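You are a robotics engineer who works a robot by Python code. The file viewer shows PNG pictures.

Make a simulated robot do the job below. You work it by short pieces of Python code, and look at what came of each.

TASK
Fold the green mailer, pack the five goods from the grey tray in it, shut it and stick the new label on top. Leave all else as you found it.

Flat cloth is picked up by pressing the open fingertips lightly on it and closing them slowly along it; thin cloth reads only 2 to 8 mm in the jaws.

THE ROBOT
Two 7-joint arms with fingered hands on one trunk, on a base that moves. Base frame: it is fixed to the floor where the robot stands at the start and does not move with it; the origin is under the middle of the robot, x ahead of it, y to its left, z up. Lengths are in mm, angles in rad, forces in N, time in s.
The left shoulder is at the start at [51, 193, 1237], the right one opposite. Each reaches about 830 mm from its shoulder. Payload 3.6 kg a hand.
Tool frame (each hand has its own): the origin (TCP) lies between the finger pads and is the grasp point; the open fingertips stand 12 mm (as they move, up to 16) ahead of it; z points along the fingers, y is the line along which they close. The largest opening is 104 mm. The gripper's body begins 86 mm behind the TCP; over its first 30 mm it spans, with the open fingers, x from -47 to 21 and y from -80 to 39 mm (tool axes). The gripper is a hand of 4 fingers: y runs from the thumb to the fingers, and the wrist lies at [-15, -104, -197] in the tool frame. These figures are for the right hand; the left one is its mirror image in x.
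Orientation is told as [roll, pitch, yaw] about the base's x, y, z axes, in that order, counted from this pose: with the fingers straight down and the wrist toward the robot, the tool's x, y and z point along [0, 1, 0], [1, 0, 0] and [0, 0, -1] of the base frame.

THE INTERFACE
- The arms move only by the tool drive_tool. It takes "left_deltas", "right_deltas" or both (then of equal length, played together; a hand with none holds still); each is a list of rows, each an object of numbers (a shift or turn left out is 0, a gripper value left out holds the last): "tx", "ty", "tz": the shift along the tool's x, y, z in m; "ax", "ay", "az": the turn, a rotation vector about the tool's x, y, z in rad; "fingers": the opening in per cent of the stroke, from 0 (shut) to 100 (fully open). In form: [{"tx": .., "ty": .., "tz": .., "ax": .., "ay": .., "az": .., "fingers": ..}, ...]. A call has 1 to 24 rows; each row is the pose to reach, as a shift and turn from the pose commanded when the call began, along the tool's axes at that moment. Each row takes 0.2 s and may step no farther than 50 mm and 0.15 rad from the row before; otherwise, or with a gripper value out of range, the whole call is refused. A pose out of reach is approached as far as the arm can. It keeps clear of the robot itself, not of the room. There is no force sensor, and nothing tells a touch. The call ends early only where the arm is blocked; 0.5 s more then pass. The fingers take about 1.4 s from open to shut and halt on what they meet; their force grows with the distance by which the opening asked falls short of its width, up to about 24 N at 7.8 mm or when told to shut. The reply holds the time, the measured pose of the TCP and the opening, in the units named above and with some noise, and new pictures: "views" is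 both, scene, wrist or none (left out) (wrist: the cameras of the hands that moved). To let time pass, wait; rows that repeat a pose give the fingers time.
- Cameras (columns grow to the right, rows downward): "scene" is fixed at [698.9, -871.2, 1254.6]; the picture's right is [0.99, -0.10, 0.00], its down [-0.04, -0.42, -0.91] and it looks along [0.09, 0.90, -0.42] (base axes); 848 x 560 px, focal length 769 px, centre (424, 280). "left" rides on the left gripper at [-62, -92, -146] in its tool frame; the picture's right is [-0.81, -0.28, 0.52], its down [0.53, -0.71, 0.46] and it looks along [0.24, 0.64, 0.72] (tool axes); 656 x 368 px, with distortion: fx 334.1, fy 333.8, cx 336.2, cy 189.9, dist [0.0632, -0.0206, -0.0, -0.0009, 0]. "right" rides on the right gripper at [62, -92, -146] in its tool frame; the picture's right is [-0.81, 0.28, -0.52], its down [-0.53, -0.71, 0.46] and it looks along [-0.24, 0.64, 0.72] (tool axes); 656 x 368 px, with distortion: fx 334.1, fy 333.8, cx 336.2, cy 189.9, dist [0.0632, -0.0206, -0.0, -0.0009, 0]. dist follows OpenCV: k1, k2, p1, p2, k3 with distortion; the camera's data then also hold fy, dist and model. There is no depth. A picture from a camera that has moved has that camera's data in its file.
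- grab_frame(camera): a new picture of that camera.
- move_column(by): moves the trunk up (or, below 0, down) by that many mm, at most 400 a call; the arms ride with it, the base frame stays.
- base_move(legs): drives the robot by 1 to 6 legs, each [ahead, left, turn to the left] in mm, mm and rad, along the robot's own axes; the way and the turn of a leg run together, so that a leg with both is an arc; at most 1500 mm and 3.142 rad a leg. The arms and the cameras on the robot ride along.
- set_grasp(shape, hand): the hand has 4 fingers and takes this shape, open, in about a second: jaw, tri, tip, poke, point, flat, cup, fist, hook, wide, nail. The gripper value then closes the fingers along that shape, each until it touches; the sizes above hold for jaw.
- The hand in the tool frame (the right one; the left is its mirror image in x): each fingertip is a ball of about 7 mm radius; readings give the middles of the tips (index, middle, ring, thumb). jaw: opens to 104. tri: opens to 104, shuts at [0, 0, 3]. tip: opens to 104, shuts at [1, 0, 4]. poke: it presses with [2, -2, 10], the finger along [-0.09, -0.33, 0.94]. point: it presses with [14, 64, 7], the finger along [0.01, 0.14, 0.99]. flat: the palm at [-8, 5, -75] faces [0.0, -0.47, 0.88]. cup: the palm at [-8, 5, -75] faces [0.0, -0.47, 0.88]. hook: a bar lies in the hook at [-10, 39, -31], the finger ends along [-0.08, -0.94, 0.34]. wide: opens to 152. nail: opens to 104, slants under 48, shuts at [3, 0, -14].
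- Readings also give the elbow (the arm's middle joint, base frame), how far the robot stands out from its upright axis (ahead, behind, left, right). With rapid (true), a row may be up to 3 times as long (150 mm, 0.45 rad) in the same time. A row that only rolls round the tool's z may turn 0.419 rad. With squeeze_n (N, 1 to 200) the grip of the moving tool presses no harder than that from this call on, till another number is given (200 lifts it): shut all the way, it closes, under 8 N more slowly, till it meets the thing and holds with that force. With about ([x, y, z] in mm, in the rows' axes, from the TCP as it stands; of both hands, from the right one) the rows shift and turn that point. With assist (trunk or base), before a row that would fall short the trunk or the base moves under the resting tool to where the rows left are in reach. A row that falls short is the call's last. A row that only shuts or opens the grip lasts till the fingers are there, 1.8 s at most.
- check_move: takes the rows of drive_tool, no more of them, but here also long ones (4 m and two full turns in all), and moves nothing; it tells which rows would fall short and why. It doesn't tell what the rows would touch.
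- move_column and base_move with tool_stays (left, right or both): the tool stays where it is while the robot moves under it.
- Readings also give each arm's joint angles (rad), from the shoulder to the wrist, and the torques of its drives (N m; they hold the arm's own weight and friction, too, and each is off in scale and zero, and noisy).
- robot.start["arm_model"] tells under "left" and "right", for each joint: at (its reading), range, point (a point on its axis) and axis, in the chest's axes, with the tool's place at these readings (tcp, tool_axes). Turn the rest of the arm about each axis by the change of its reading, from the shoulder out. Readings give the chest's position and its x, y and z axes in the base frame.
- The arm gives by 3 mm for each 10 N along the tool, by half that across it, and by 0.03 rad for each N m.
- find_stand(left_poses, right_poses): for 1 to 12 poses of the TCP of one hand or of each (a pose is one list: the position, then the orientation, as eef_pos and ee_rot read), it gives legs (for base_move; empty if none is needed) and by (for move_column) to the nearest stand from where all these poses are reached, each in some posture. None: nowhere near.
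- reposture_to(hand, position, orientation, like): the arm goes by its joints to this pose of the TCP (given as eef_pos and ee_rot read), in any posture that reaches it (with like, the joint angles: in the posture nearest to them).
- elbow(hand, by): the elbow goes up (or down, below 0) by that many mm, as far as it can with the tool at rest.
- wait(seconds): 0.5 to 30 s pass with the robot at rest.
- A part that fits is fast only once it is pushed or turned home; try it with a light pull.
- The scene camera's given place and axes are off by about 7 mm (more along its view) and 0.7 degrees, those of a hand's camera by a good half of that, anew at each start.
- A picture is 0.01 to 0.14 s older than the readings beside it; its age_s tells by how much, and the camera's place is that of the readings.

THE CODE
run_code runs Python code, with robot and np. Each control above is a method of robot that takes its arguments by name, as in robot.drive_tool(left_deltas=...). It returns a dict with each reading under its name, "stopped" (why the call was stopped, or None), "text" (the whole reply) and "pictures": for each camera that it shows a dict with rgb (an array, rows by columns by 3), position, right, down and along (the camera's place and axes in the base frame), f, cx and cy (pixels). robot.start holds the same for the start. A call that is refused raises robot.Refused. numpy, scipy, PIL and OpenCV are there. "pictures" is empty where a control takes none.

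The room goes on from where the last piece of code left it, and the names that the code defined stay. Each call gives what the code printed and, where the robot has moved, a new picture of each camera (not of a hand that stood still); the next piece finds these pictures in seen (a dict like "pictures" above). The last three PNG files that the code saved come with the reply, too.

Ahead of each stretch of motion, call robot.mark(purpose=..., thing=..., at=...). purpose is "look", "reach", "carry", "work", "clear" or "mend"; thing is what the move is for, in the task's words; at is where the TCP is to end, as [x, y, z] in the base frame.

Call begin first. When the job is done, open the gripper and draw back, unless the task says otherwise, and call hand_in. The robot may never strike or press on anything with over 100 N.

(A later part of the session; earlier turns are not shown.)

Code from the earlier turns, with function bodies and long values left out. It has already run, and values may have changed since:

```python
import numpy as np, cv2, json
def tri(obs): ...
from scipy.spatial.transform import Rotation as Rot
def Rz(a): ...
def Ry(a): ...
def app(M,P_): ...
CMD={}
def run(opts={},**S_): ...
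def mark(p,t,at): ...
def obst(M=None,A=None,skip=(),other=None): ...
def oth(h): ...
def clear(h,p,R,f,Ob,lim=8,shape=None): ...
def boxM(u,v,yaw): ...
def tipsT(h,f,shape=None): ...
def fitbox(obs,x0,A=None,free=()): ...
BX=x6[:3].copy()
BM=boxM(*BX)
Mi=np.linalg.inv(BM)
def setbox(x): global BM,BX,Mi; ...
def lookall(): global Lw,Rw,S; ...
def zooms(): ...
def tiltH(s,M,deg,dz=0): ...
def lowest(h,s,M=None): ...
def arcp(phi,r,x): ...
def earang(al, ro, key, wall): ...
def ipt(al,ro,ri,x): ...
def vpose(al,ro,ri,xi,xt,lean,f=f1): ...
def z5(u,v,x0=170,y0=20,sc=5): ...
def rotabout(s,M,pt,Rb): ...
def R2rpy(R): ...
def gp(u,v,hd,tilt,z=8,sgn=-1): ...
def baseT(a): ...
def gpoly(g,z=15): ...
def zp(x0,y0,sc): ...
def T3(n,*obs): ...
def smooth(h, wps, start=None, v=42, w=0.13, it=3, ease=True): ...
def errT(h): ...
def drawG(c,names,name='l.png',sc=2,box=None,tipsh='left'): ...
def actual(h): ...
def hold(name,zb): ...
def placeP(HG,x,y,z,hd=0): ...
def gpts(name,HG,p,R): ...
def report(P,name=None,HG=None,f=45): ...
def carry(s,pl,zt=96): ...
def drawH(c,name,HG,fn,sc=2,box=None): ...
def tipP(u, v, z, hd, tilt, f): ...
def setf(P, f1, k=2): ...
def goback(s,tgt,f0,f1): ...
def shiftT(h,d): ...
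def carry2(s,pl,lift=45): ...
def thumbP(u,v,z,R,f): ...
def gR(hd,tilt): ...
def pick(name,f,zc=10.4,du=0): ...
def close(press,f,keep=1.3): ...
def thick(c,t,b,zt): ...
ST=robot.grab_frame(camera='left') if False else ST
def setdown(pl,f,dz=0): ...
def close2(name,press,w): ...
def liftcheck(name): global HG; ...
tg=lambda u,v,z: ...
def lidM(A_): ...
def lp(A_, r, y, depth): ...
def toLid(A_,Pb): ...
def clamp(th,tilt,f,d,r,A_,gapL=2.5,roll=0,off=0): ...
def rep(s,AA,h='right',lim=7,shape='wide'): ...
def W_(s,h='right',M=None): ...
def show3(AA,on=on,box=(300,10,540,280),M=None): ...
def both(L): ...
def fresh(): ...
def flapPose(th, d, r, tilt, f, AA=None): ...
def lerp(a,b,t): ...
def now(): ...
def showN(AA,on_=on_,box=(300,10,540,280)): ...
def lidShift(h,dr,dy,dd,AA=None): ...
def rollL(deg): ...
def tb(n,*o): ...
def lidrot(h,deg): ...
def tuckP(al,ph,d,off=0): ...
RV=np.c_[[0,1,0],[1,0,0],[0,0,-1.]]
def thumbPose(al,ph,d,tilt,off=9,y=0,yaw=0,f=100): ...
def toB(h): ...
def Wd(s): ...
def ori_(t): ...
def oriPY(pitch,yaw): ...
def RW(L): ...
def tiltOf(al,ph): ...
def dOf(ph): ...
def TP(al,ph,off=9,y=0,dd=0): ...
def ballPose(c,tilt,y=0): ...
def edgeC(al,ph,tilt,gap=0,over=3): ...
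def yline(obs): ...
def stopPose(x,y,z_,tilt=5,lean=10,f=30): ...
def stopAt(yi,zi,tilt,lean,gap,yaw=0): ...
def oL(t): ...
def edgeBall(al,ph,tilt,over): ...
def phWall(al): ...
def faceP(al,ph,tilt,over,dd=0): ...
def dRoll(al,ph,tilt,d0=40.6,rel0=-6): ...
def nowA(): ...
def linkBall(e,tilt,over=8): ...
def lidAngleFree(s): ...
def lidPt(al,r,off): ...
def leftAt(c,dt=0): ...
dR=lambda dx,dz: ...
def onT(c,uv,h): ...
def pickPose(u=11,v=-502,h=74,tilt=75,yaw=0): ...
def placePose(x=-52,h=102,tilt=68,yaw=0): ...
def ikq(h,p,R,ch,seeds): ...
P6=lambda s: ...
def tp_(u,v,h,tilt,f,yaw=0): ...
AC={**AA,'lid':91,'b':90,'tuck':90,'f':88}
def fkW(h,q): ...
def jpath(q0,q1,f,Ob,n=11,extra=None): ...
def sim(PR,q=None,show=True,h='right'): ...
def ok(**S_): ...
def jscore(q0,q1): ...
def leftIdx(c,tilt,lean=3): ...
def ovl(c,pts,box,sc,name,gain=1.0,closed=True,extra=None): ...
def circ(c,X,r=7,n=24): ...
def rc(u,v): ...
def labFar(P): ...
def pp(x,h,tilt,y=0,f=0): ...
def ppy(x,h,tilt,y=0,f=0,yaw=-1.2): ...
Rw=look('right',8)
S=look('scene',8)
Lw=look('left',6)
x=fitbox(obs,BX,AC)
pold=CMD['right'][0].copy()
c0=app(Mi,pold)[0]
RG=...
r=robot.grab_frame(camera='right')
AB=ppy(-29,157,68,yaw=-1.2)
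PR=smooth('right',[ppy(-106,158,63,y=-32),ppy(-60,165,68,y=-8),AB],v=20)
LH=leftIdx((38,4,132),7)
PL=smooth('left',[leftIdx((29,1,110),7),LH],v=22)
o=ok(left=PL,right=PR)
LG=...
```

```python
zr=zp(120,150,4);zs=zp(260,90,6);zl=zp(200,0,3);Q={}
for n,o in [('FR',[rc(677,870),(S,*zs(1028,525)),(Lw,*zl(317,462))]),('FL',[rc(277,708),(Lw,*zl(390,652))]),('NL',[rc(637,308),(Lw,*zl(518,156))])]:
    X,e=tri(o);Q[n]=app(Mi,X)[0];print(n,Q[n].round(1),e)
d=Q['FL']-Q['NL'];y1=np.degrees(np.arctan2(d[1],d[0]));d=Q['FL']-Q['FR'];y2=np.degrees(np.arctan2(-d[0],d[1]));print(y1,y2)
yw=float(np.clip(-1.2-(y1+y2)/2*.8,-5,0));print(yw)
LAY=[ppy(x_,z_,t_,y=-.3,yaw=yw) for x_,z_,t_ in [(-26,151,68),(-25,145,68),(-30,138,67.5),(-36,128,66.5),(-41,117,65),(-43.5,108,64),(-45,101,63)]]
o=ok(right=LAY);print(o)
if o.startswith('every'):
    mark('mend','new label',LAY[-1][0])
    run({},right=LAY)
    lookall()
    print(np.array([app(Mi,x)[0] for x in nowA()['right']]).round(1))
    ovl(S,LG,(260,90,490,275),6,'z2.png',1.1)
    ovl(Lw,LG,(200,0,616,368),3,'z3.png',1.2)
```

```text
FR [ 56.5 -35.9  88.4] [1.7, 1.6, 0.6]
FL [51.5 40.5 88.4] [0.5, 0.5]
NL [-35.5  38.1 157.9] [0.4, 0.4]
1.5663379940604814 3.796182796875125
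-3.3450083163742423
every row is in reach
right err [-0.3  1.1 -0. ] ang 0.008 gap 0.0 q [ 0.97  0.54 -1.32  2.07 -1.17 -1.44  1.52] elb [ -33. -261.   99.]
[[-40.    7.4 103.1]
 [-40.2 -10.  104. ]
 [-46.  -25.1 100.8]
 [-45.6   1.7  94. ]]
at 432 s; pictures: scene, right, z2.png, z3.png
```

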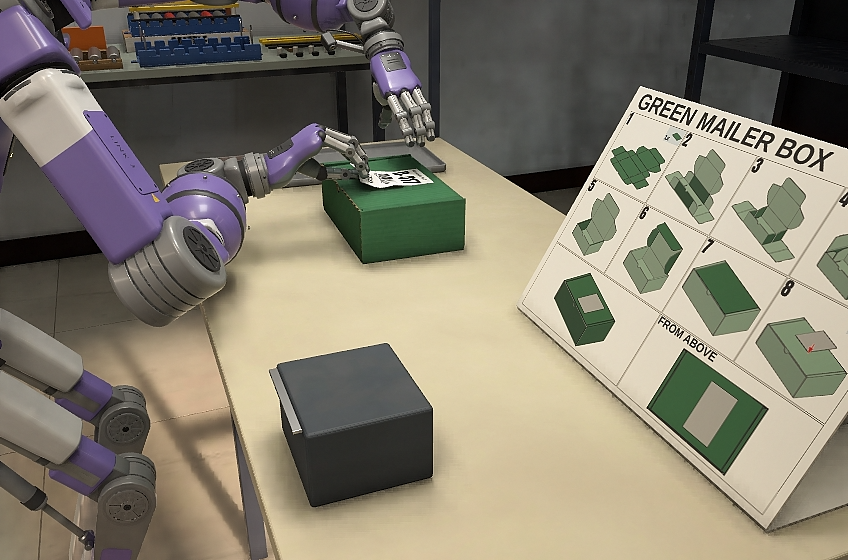

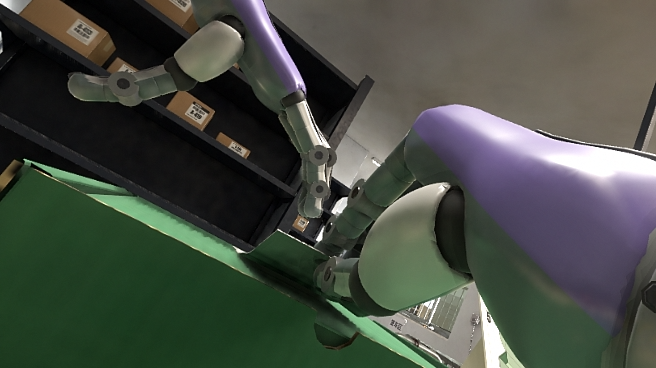

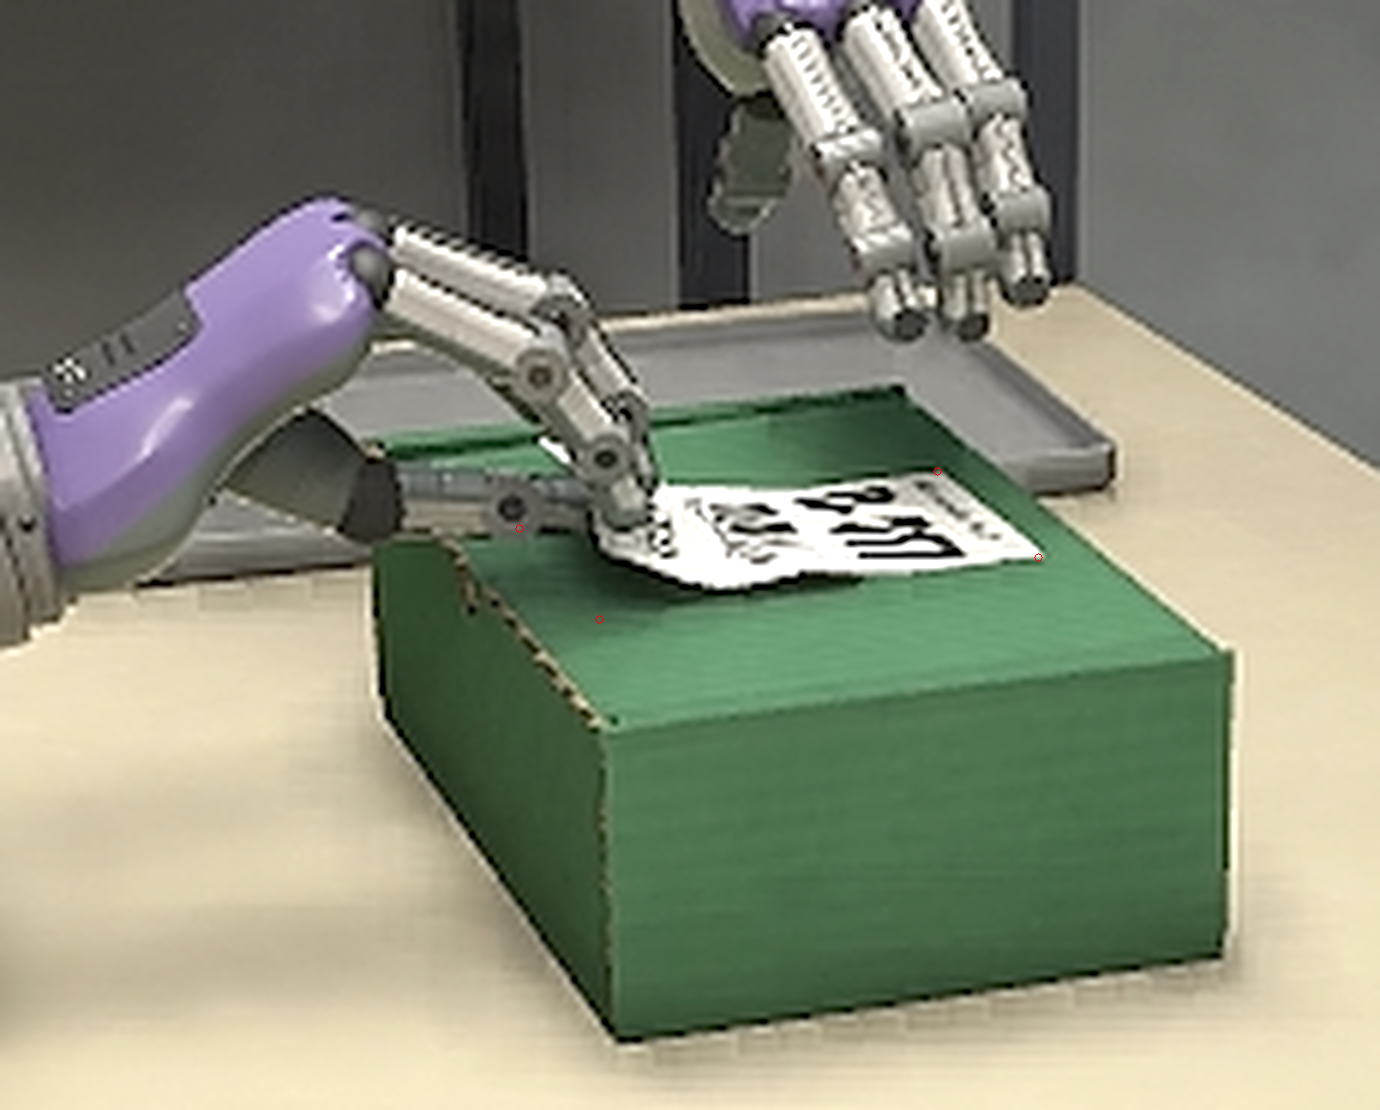

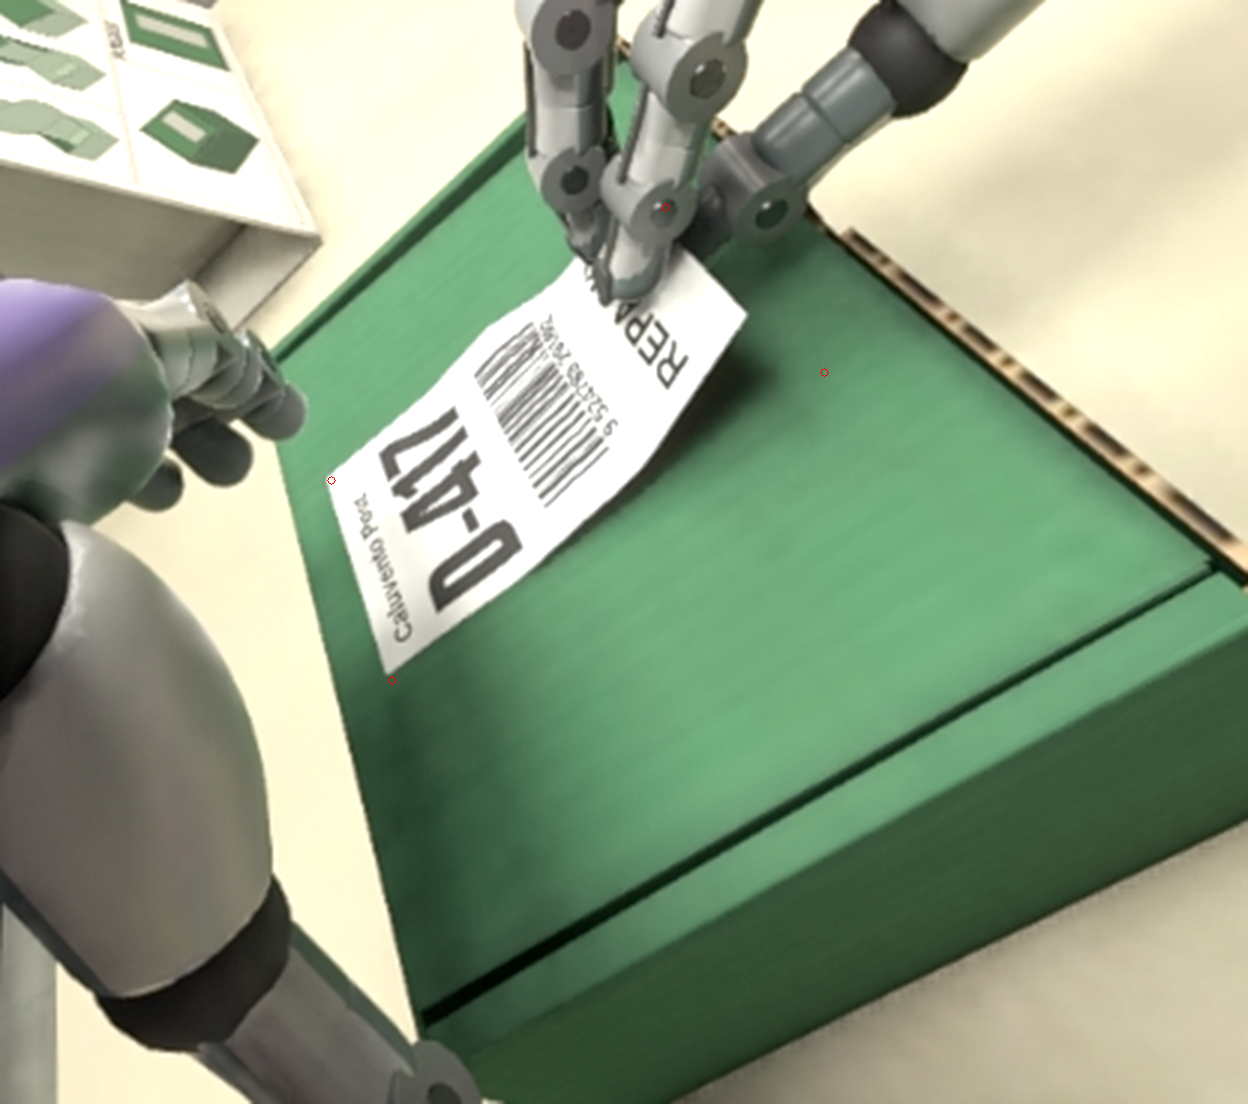

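```python
def stateL():
    p,R=actual('left');rv=Rot.from_matrix(R@CMD['left'][1].T).as_rotvec()
    print('dp',(BM[:3,:3].T@(p-CMD['left'][0])).round(1),'rot',(BM[:3,:3].T@rv).round(3),'tq',np.round(ST['left_joint torques'],2))
    print(np.array([app(Mi,x)[0] for x in nowA()['left']]).round(1).tolist())
stateL()
PIN=leftIdx((16,2,76),2)
Ob=obst(BM,AC,other=oth('right'))
P=smooth('left',[leftIdx((17,2,108),2),leftIdx((16,2,92),2)],v=20,ease=False)+[leftIdx((16,2,z),2) for z in (86,82,79,76)]
o=ok(left=P);print(len(P),o,clear('left',*PIN,Ob,30))
if o.startswith('every'):
    mark('work','new label',PIN[0])
    run({},left=P)
    lookall();stateL()
    ovl(Rw,None,(60,120,420,368),3.5,'z1.png',1.4)
    ovl(S,LG,(260,90,490,275),6,'z2.png',1.1)
    ovl(Lw,LG,(200,0,616,368),3,'z3.png',1.2)
```

```text
dp [ 0.1 -1.  -0.9] rot [-0.011  0.008 -0.011] tq [16.69  0.06  6.58 -0.6   0.54  0.3   0.07]
[[36.3, 2.9, 132.1], [53.8, 2.5, 133.0], [68.9, 0.7, 138.9], [45.3, 167.9, 122.3]]
7 every row is in reach W513 b:f2_9 18, lid:f2_9 -8, bL:th_5 22, dL:th_4 25, oL:th_5 16, iL:th_4 21, other:f0_4 25
left err [-0.6 -1.9  4. ] ang 0.039 gap 151.8 q [ 2.02  0.49 -1.8   1.23  2.3  -0.88 -1.2 ] elb [122. 382. 329.]
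dp [-0.5 -1.9  4. ] rot [-0.039  0.006 -0.006] tq [11.67 -0.42  3.13  0.14 -0.66 -0.08  0.07]
[[13.6, -1.1, 84.3], [30.6, -3.3, 85.3], [46.3, -2.1, 87.2], [22.0, 164.5, 67.9]]
at 433 s; pictures: scene, left, z1.png, z2.png, z3.png
```

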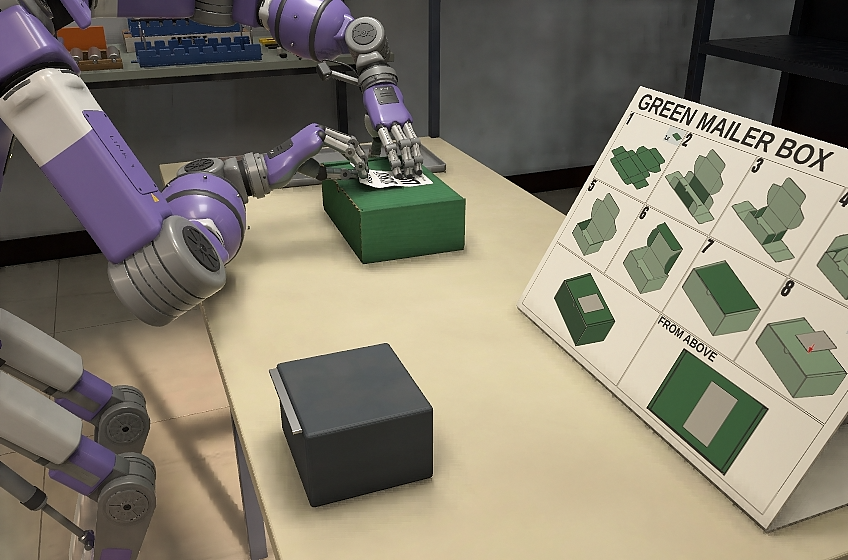

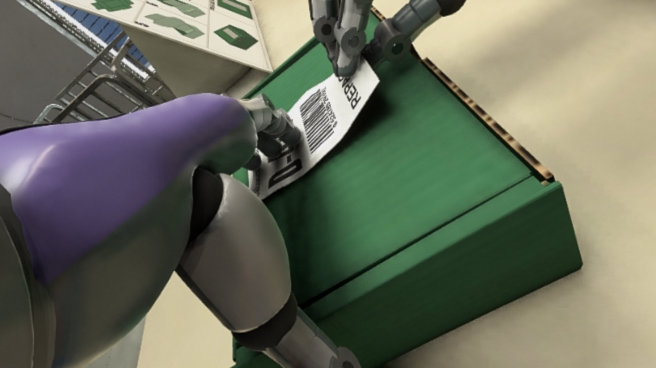

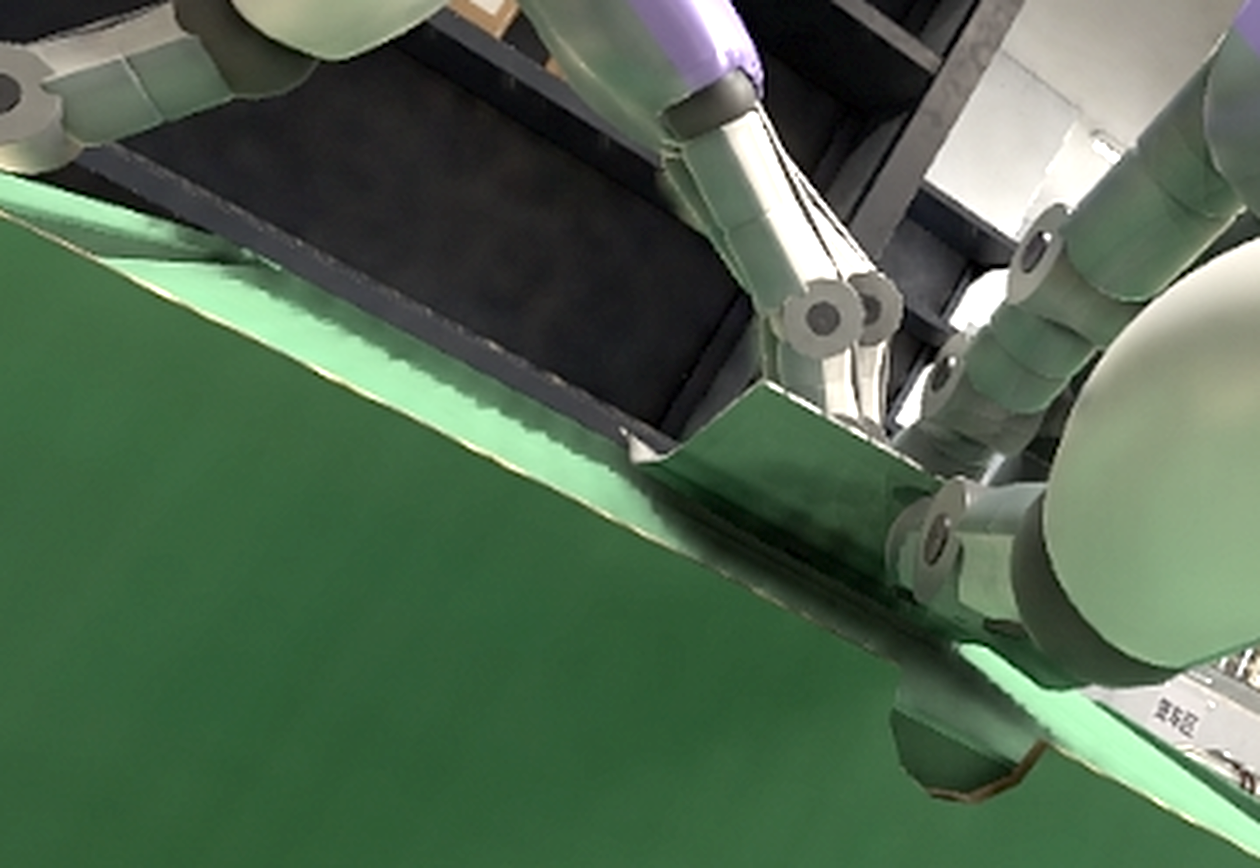

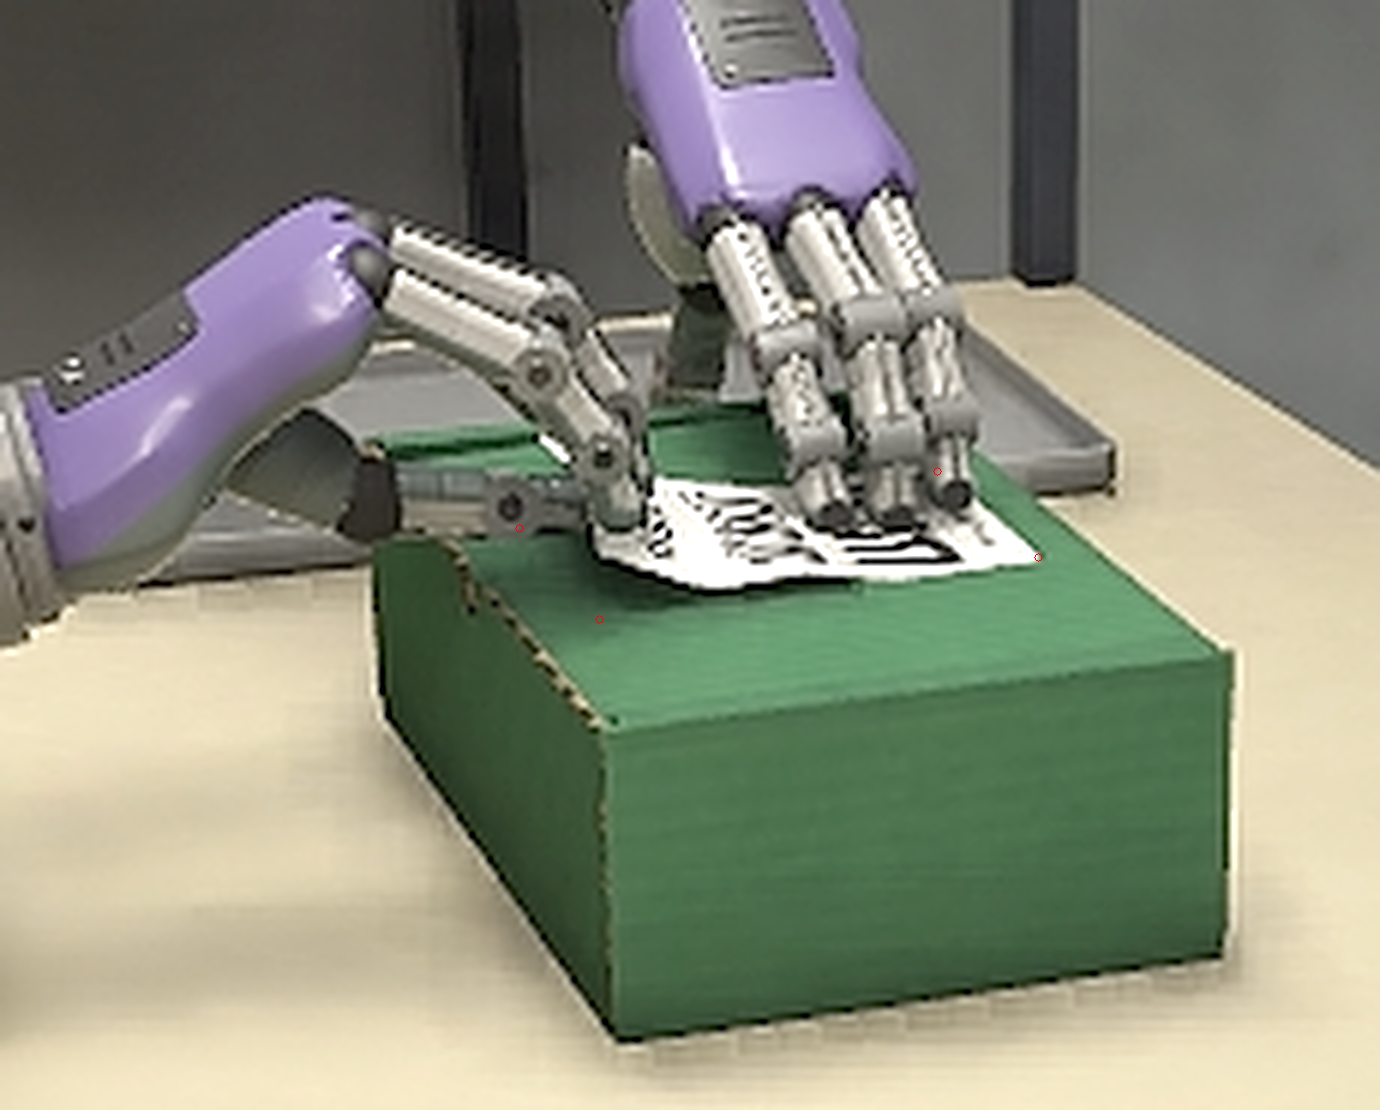

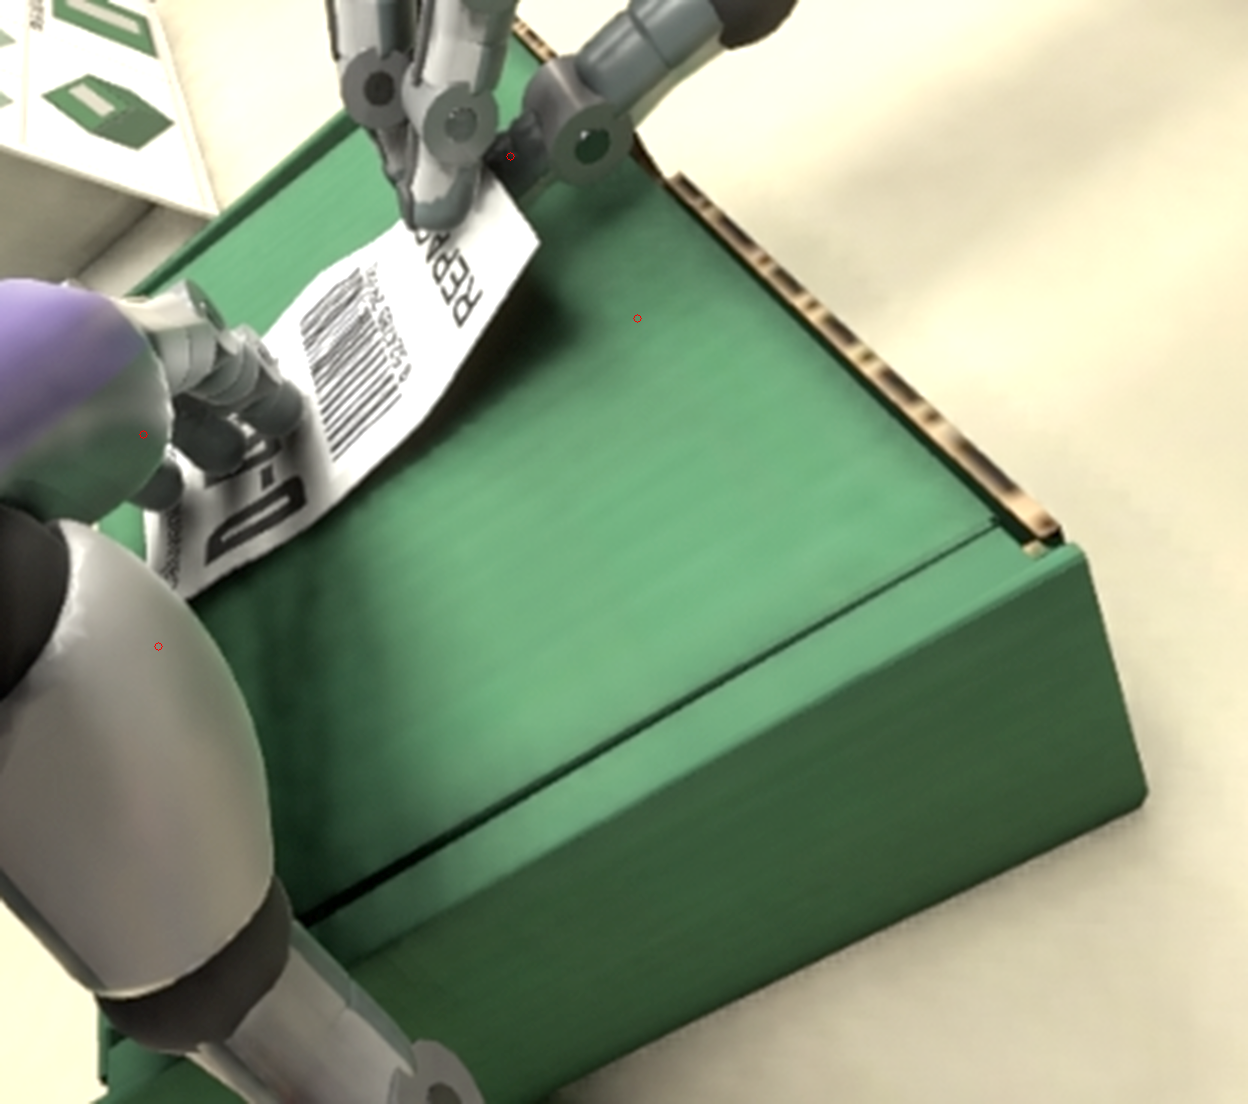

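```python
REL=[ppy(-45,104.5,63,y=-.3,yaw=yw,f=7),ppy(-45,104.5,63,y=-.3,yaw=yw,f=7),ppy(-49,104.5,63,y=-.3,yaw=yw,f=7),ppy(-53,104.5,63,y=-.3,yaw=yw,f=7)]
o=ok(right=REL);print(o)
if o.startswith('every'):
    mark('clear','new label',REL[-1][0])
    run({},right=REL)
    lookall();stateL()
    print(np.array([app(Mi,x)[0] for x in nowA()['right']]).round(1))
    ovl(Rw,None,(200,190,400,368),6,'z1.png',2.0)
    ovl(S,LG,(260,90,490,275),6,'z2.png',1.1)
    ovl(Lw,LG,(200,0,616,368),3,'z3.png',1.2)
```

```text
every row is in reach
right err [1.6 1.6 0.8] ang 0.008 gap 13.8 q [ 0.96  0.54 -1.32  2.1  -1.18 -1.45  1.5 ] elb [ -37. -262.  100.]
dp [-0.8 -3.3  4.5] rot [-0.042  0.006 -0.011] tq [12.18  0.49  2.68 -1.19 -1.18  0.05  0.06]
[[13.2, -1.4, 84.0], [29.2, -3.5, 85.0], [45.7, -3.5, 87.9], [22.1, 163.1, 68.1]]
[[-42.5   7.  114.9]
 [-43.4  -9.3 114.8]
 [-47.5 -25.8 116.6]
 [-56.    2.3  89.8]]
at 435 s; pictures: scene, right, z1.png, z2.png, z3.png
```

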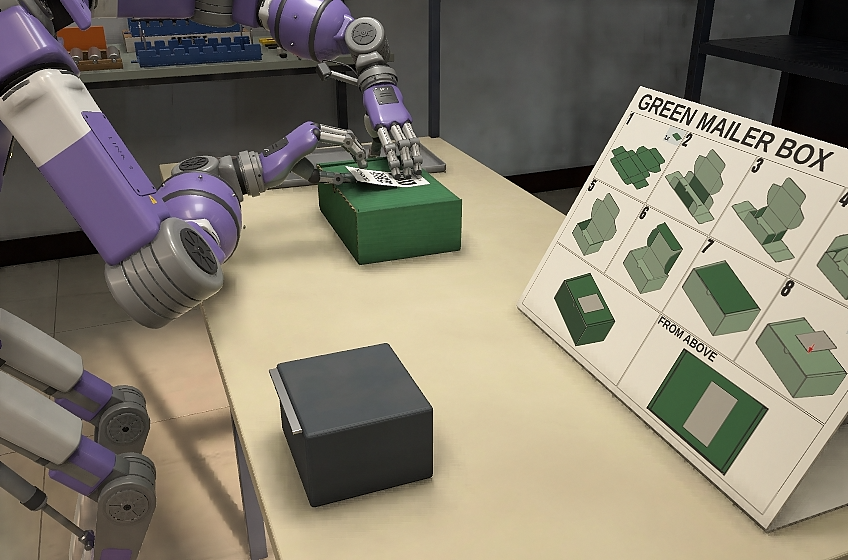

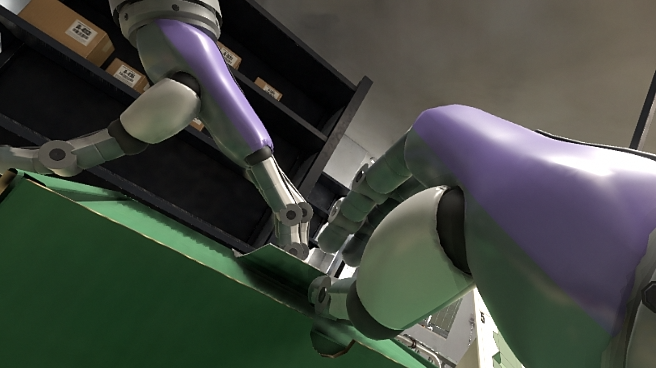

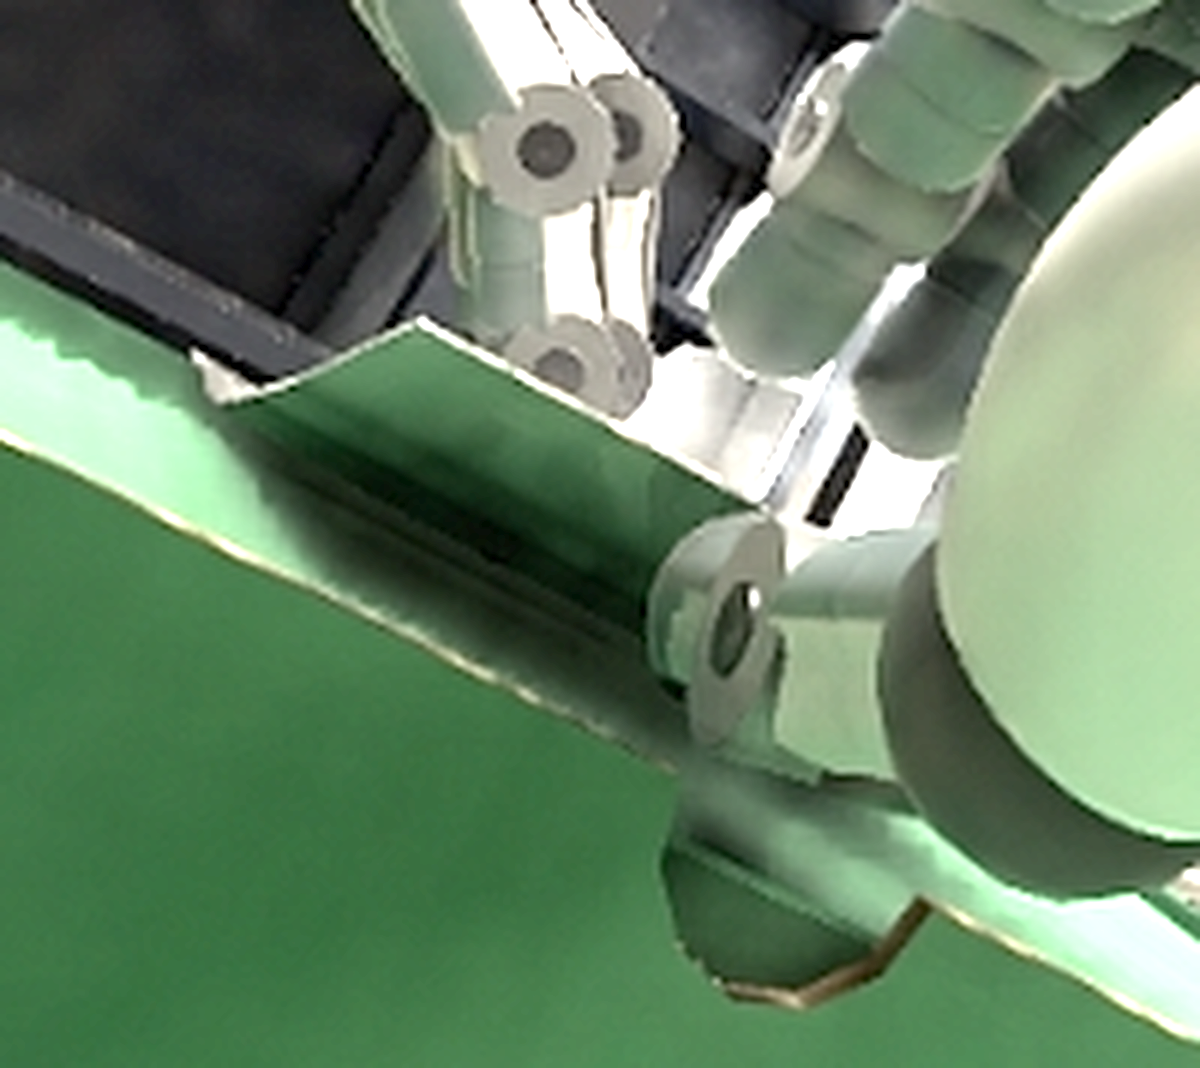

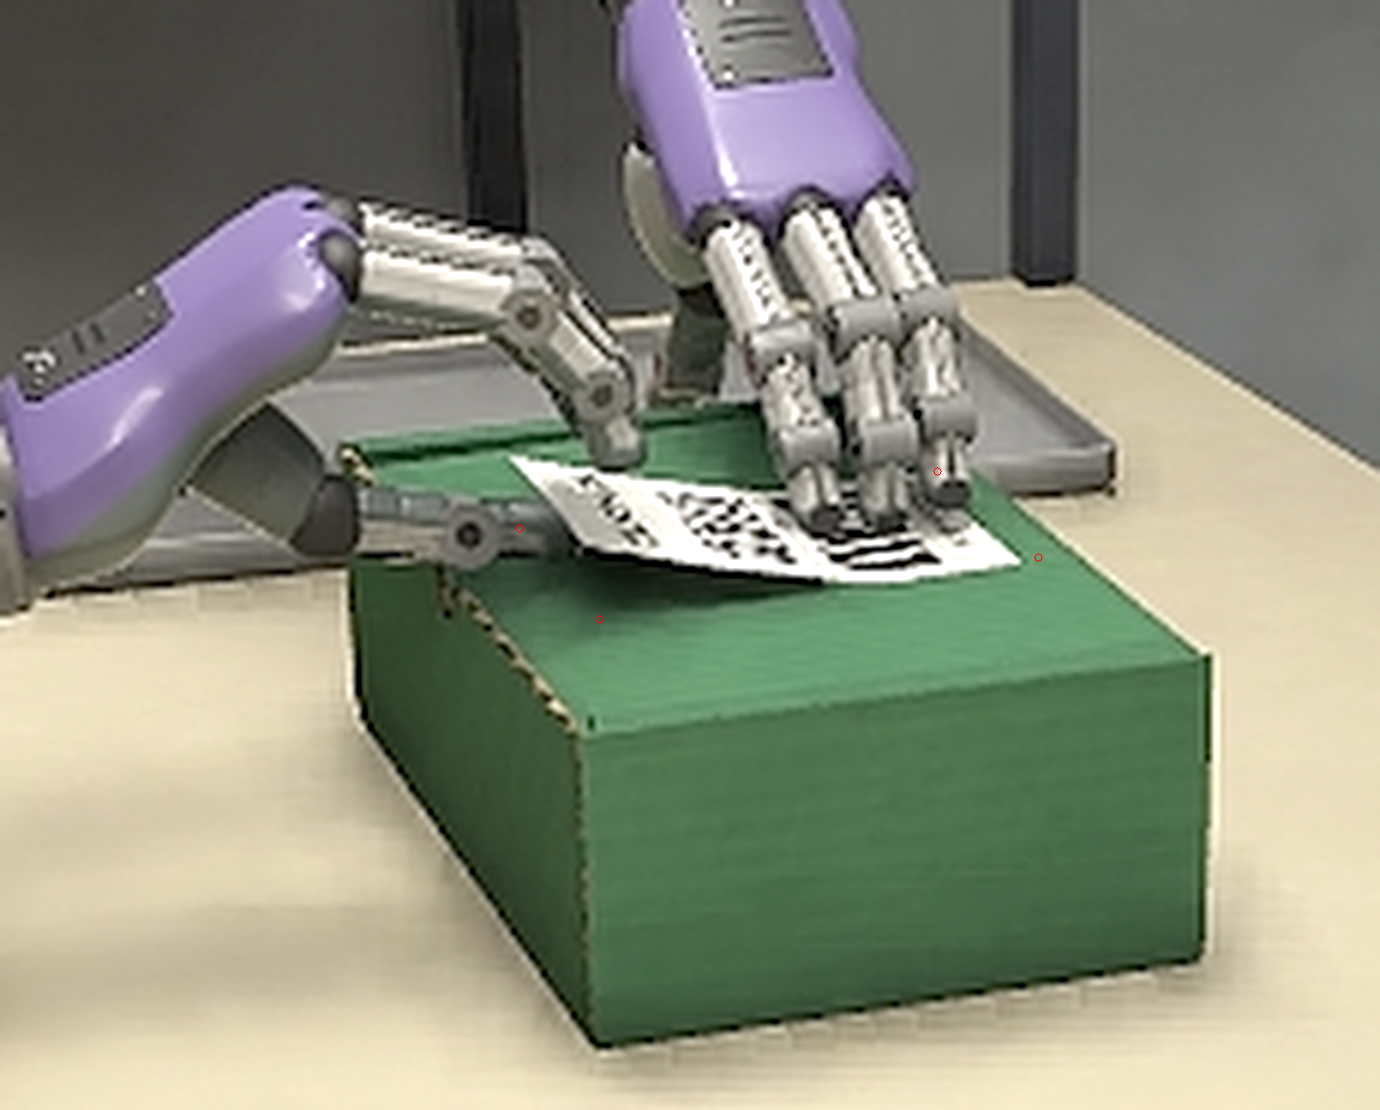

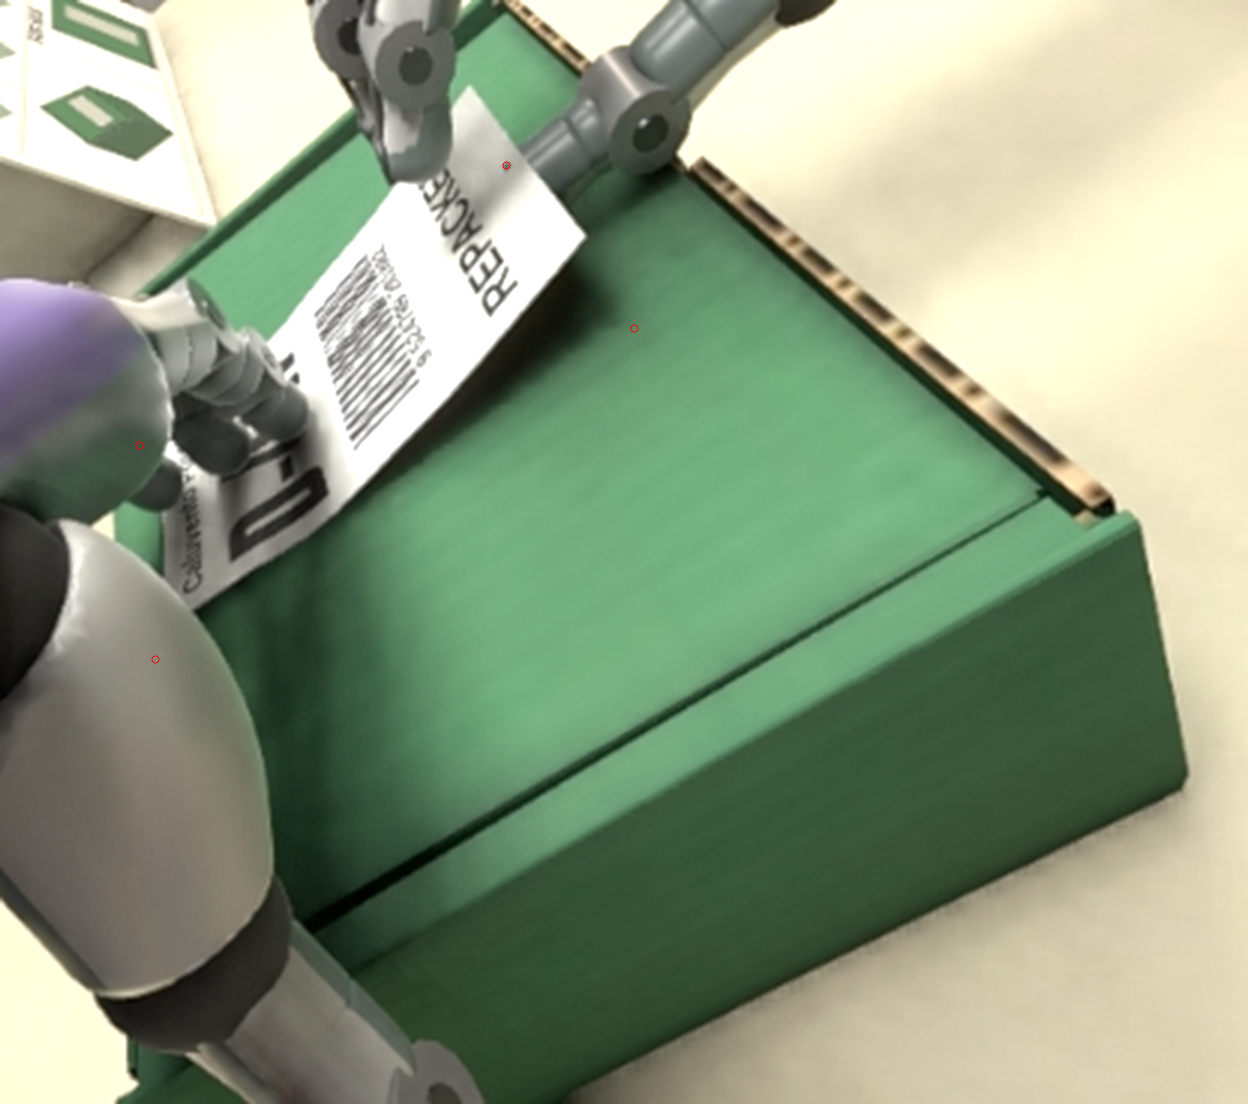

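```python
zr=zp(200,190,6);zs=zp(260,90,6);zl=zp(200,0,3);Q={}
for n,o in [('NL',[rc(422,320),(S,*zs(512,457)),(Lw,*zl(585,235))]),('NR',[(S,*zs(580,548)),(Lw,*zl(472,87))])]:
    X,e=tri(o);Q[n]=app(Mi,X)[0];print(n,Q[n].round(1),e)
obs=[(Lw,zl(1138,518),None,(-78,121.5,78)),(Lw,zl(1188,785),None,(-78,121.5,0)),
     (S,zs(1211,657),None,(78,-121.5,78)),(S,zs(1203,962),None,(78,-121.5,0)),(S,zs(595,1050),None,(-78,-121.5,0)),(S,zs(584,738),None,(-78,-121.5,78)),(S,zs(341,443),None,(-78,121.5,78))]
xb=fitbox(obs,BX,AC);print(BX)
tipsNow=nowA()['right'];p,R=actual('right');thT=R.T@(tipsNow[3]-p);print(thT,tipsT('right',7,'wide')[3],tipsT('right',9,'wide')[3],tipsT('right',16,'wide')[3])
def thPose(c,tilt,f,yaw=yw):
    R=BM[:3,:3]@Rz(yaw)@Ry(-tilt)@RV
    return (app(BM,c)[0]-R@tipsT('right',f,'wide')[3],R,f)
Ob=obst(boxM(*xb[:3]),AC,other=oth('left'))
ROLL=[thPose((-57.5-5.5*t,1,89.5+1.5*t),63-38*t,9+7*t) for t in np.linspace(0,1,7)[1:]]
print(ok(right=ROLL));q=sim(ROLL)
print((ROLL[-1][0]+tipsT('right',16,'wide')@ROLL[-1][1].T-BM[:3,3])@BM[:3,:3])
```

```text
NL [-57.8  37.3  96.6] [0.9, 1.1, 0.5]
NR [-59.9 -39.1  95.1] [0.7, 0.7]
[302.7  12.7  -1.5] {} median 0.6 bad []
[309.15866272  12.75734071  -1.7619667 ]
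[  0.56387329 -15.85380347   2.87486624] [  0.         -13.32         2.89769231] [  0.         -14.84         2.86846154] [  0.         -20.16         2.76615385]
every row is in reach
[257.  15. 106.] 10 W309 f:th_6 7, lid:th_9 5, tuck:th_7 8 [ 0.8  0.5 -1.1  2.2 -1.1 -1.3  1.3] e0 [ -71. -245.   78.]
[258.  15. 106.] 11 W289 f:th_6 10, lid:th_9 6, tuck:th_7 10, other:f0_9 24 [ 0.7  0.4 -1.   2.2 -1.  -1.3  1.1] e0 [ -89. -225.   64.]
[260.  15. 106.] 12 W274 f:th_7 13, lid:th_9 6, tuck:th_8 12, other:f0_9 21 [ 0.7  0.3 -0.8  2.3 -0.8 -1.3  1. ] e0 [ -97. -202.   55.]
[261.  14. 105.] 14 W265 f:th_7 14, lid:th_9 6, tuck:th_8 13, other:f0_8 18 [ 0.7  0.2 -0.8  2.3 -0.7 -1.3  0.8] e0 [ -96. -179.   50.]
[262.  14. 104.] 15 W261 f:th_8 16, lid:th_9 6, tuck:th_9 13, other:f0_7 15 [ 0.7  0.2 -0.7  2.3 -0.6 -1.4  0.7] e0 [ -88. -157.   49.]
[263.  14. 103.] 16 W264 f:th_8 16, lid:th_9 7, tuck:th_9 13, other:f0_6 11 [ 0.7  0.1 -0.6  2.3 -0.5 -1.5  0.6] e0 [ -75. -138.   51.]
[[-26.60337389   4.88293596 106.60507397]
 [-27.44017675 -12.09716723 106.5485195 ]
 [-29.27601028 -28.25141788 110.54695508]
 [-63.           1.          91.        ]]
at 435 s; pictures: scene
```

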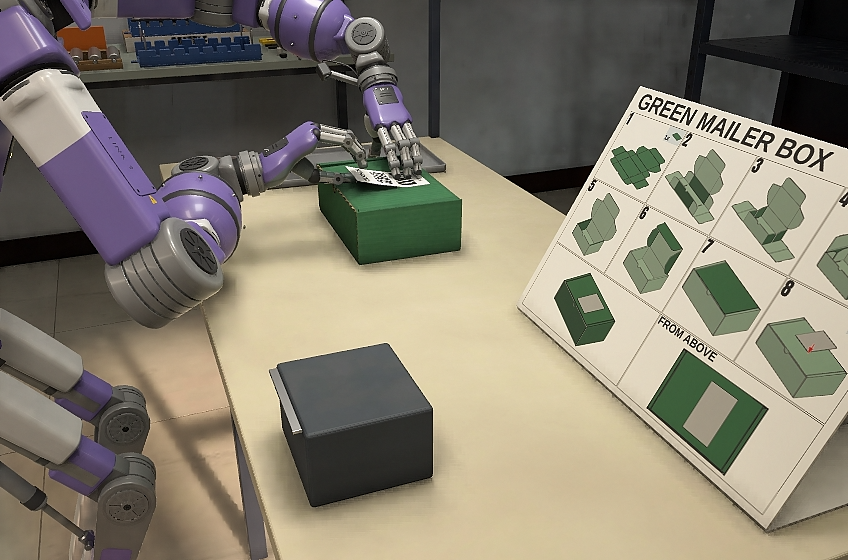

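```python
ROLL=[thPose((-57.5-5.5*t,1,89.5+1.5*t),63-38*t,9+7*t) for t in np.linspace(0,1,8)[1:]]
ROLL=[(p_,R_,f_) for (p_,R_,_),f_ in zip(ROLL,[7,11,11,13.5,13.5,16,16])]
PL=[leftIdx((16,2,z),2) for z in (73,71)]
o=ok(left=PL,right=ROLL);print(o)
if o.startswith('every'):
    mark('work','new label',ROLL[-1][0])
    run({},left=PL,right=ROLL)
    lookall();stateL()
    print(np.array([app(Mi,x)[0] for x in nowA()['right']]).round(1))
    ovl(Rw,None,(130,150,400,368),5,'z1.png',2.0)
    ovl(S,LG,(260,90,490,275),6,'z2.png',1.1)
    ovl(Lw,LG,(200,0,616,368),3,'z3.png',1.2)
```

```text
every row is in reach
left err [-1.5 -2.8  8.9] ang 0.059 gap 151.7 q [ 2.02  0.49 -1.81  1.23  2.33 -0.88 -1.24] elb [125. 383. 325.]
right err [ 0.8  0.4 -0.2] ang 0.005 gap 25.1 q [ 1.09  0.44 -0.98  2.26 -0.24 -1.7   1.06] elb [   8. -236.  115.]
dp [-1.5 -2.8  8.9] rot [-0.057  0.002 -0.015] tq [ 9.95  1.46  0.02 -1.91 -2.3  -0.01  0.1 ]
[[12.0, -0.6, 84.6], [29.0, -3.0, 85.7], [44.5, -2.8, 88.7], [21.8, 163.7, 66.3]]
[[-25.8   5.5 106.9]
 [-26.7 -10.7 106.8]
 [-28.7 -26.7 110.8]
 [-61.7   2.2  90.9]]
at 438 s; pictures: scene, right, z1.png, z2.png, z3.png
```

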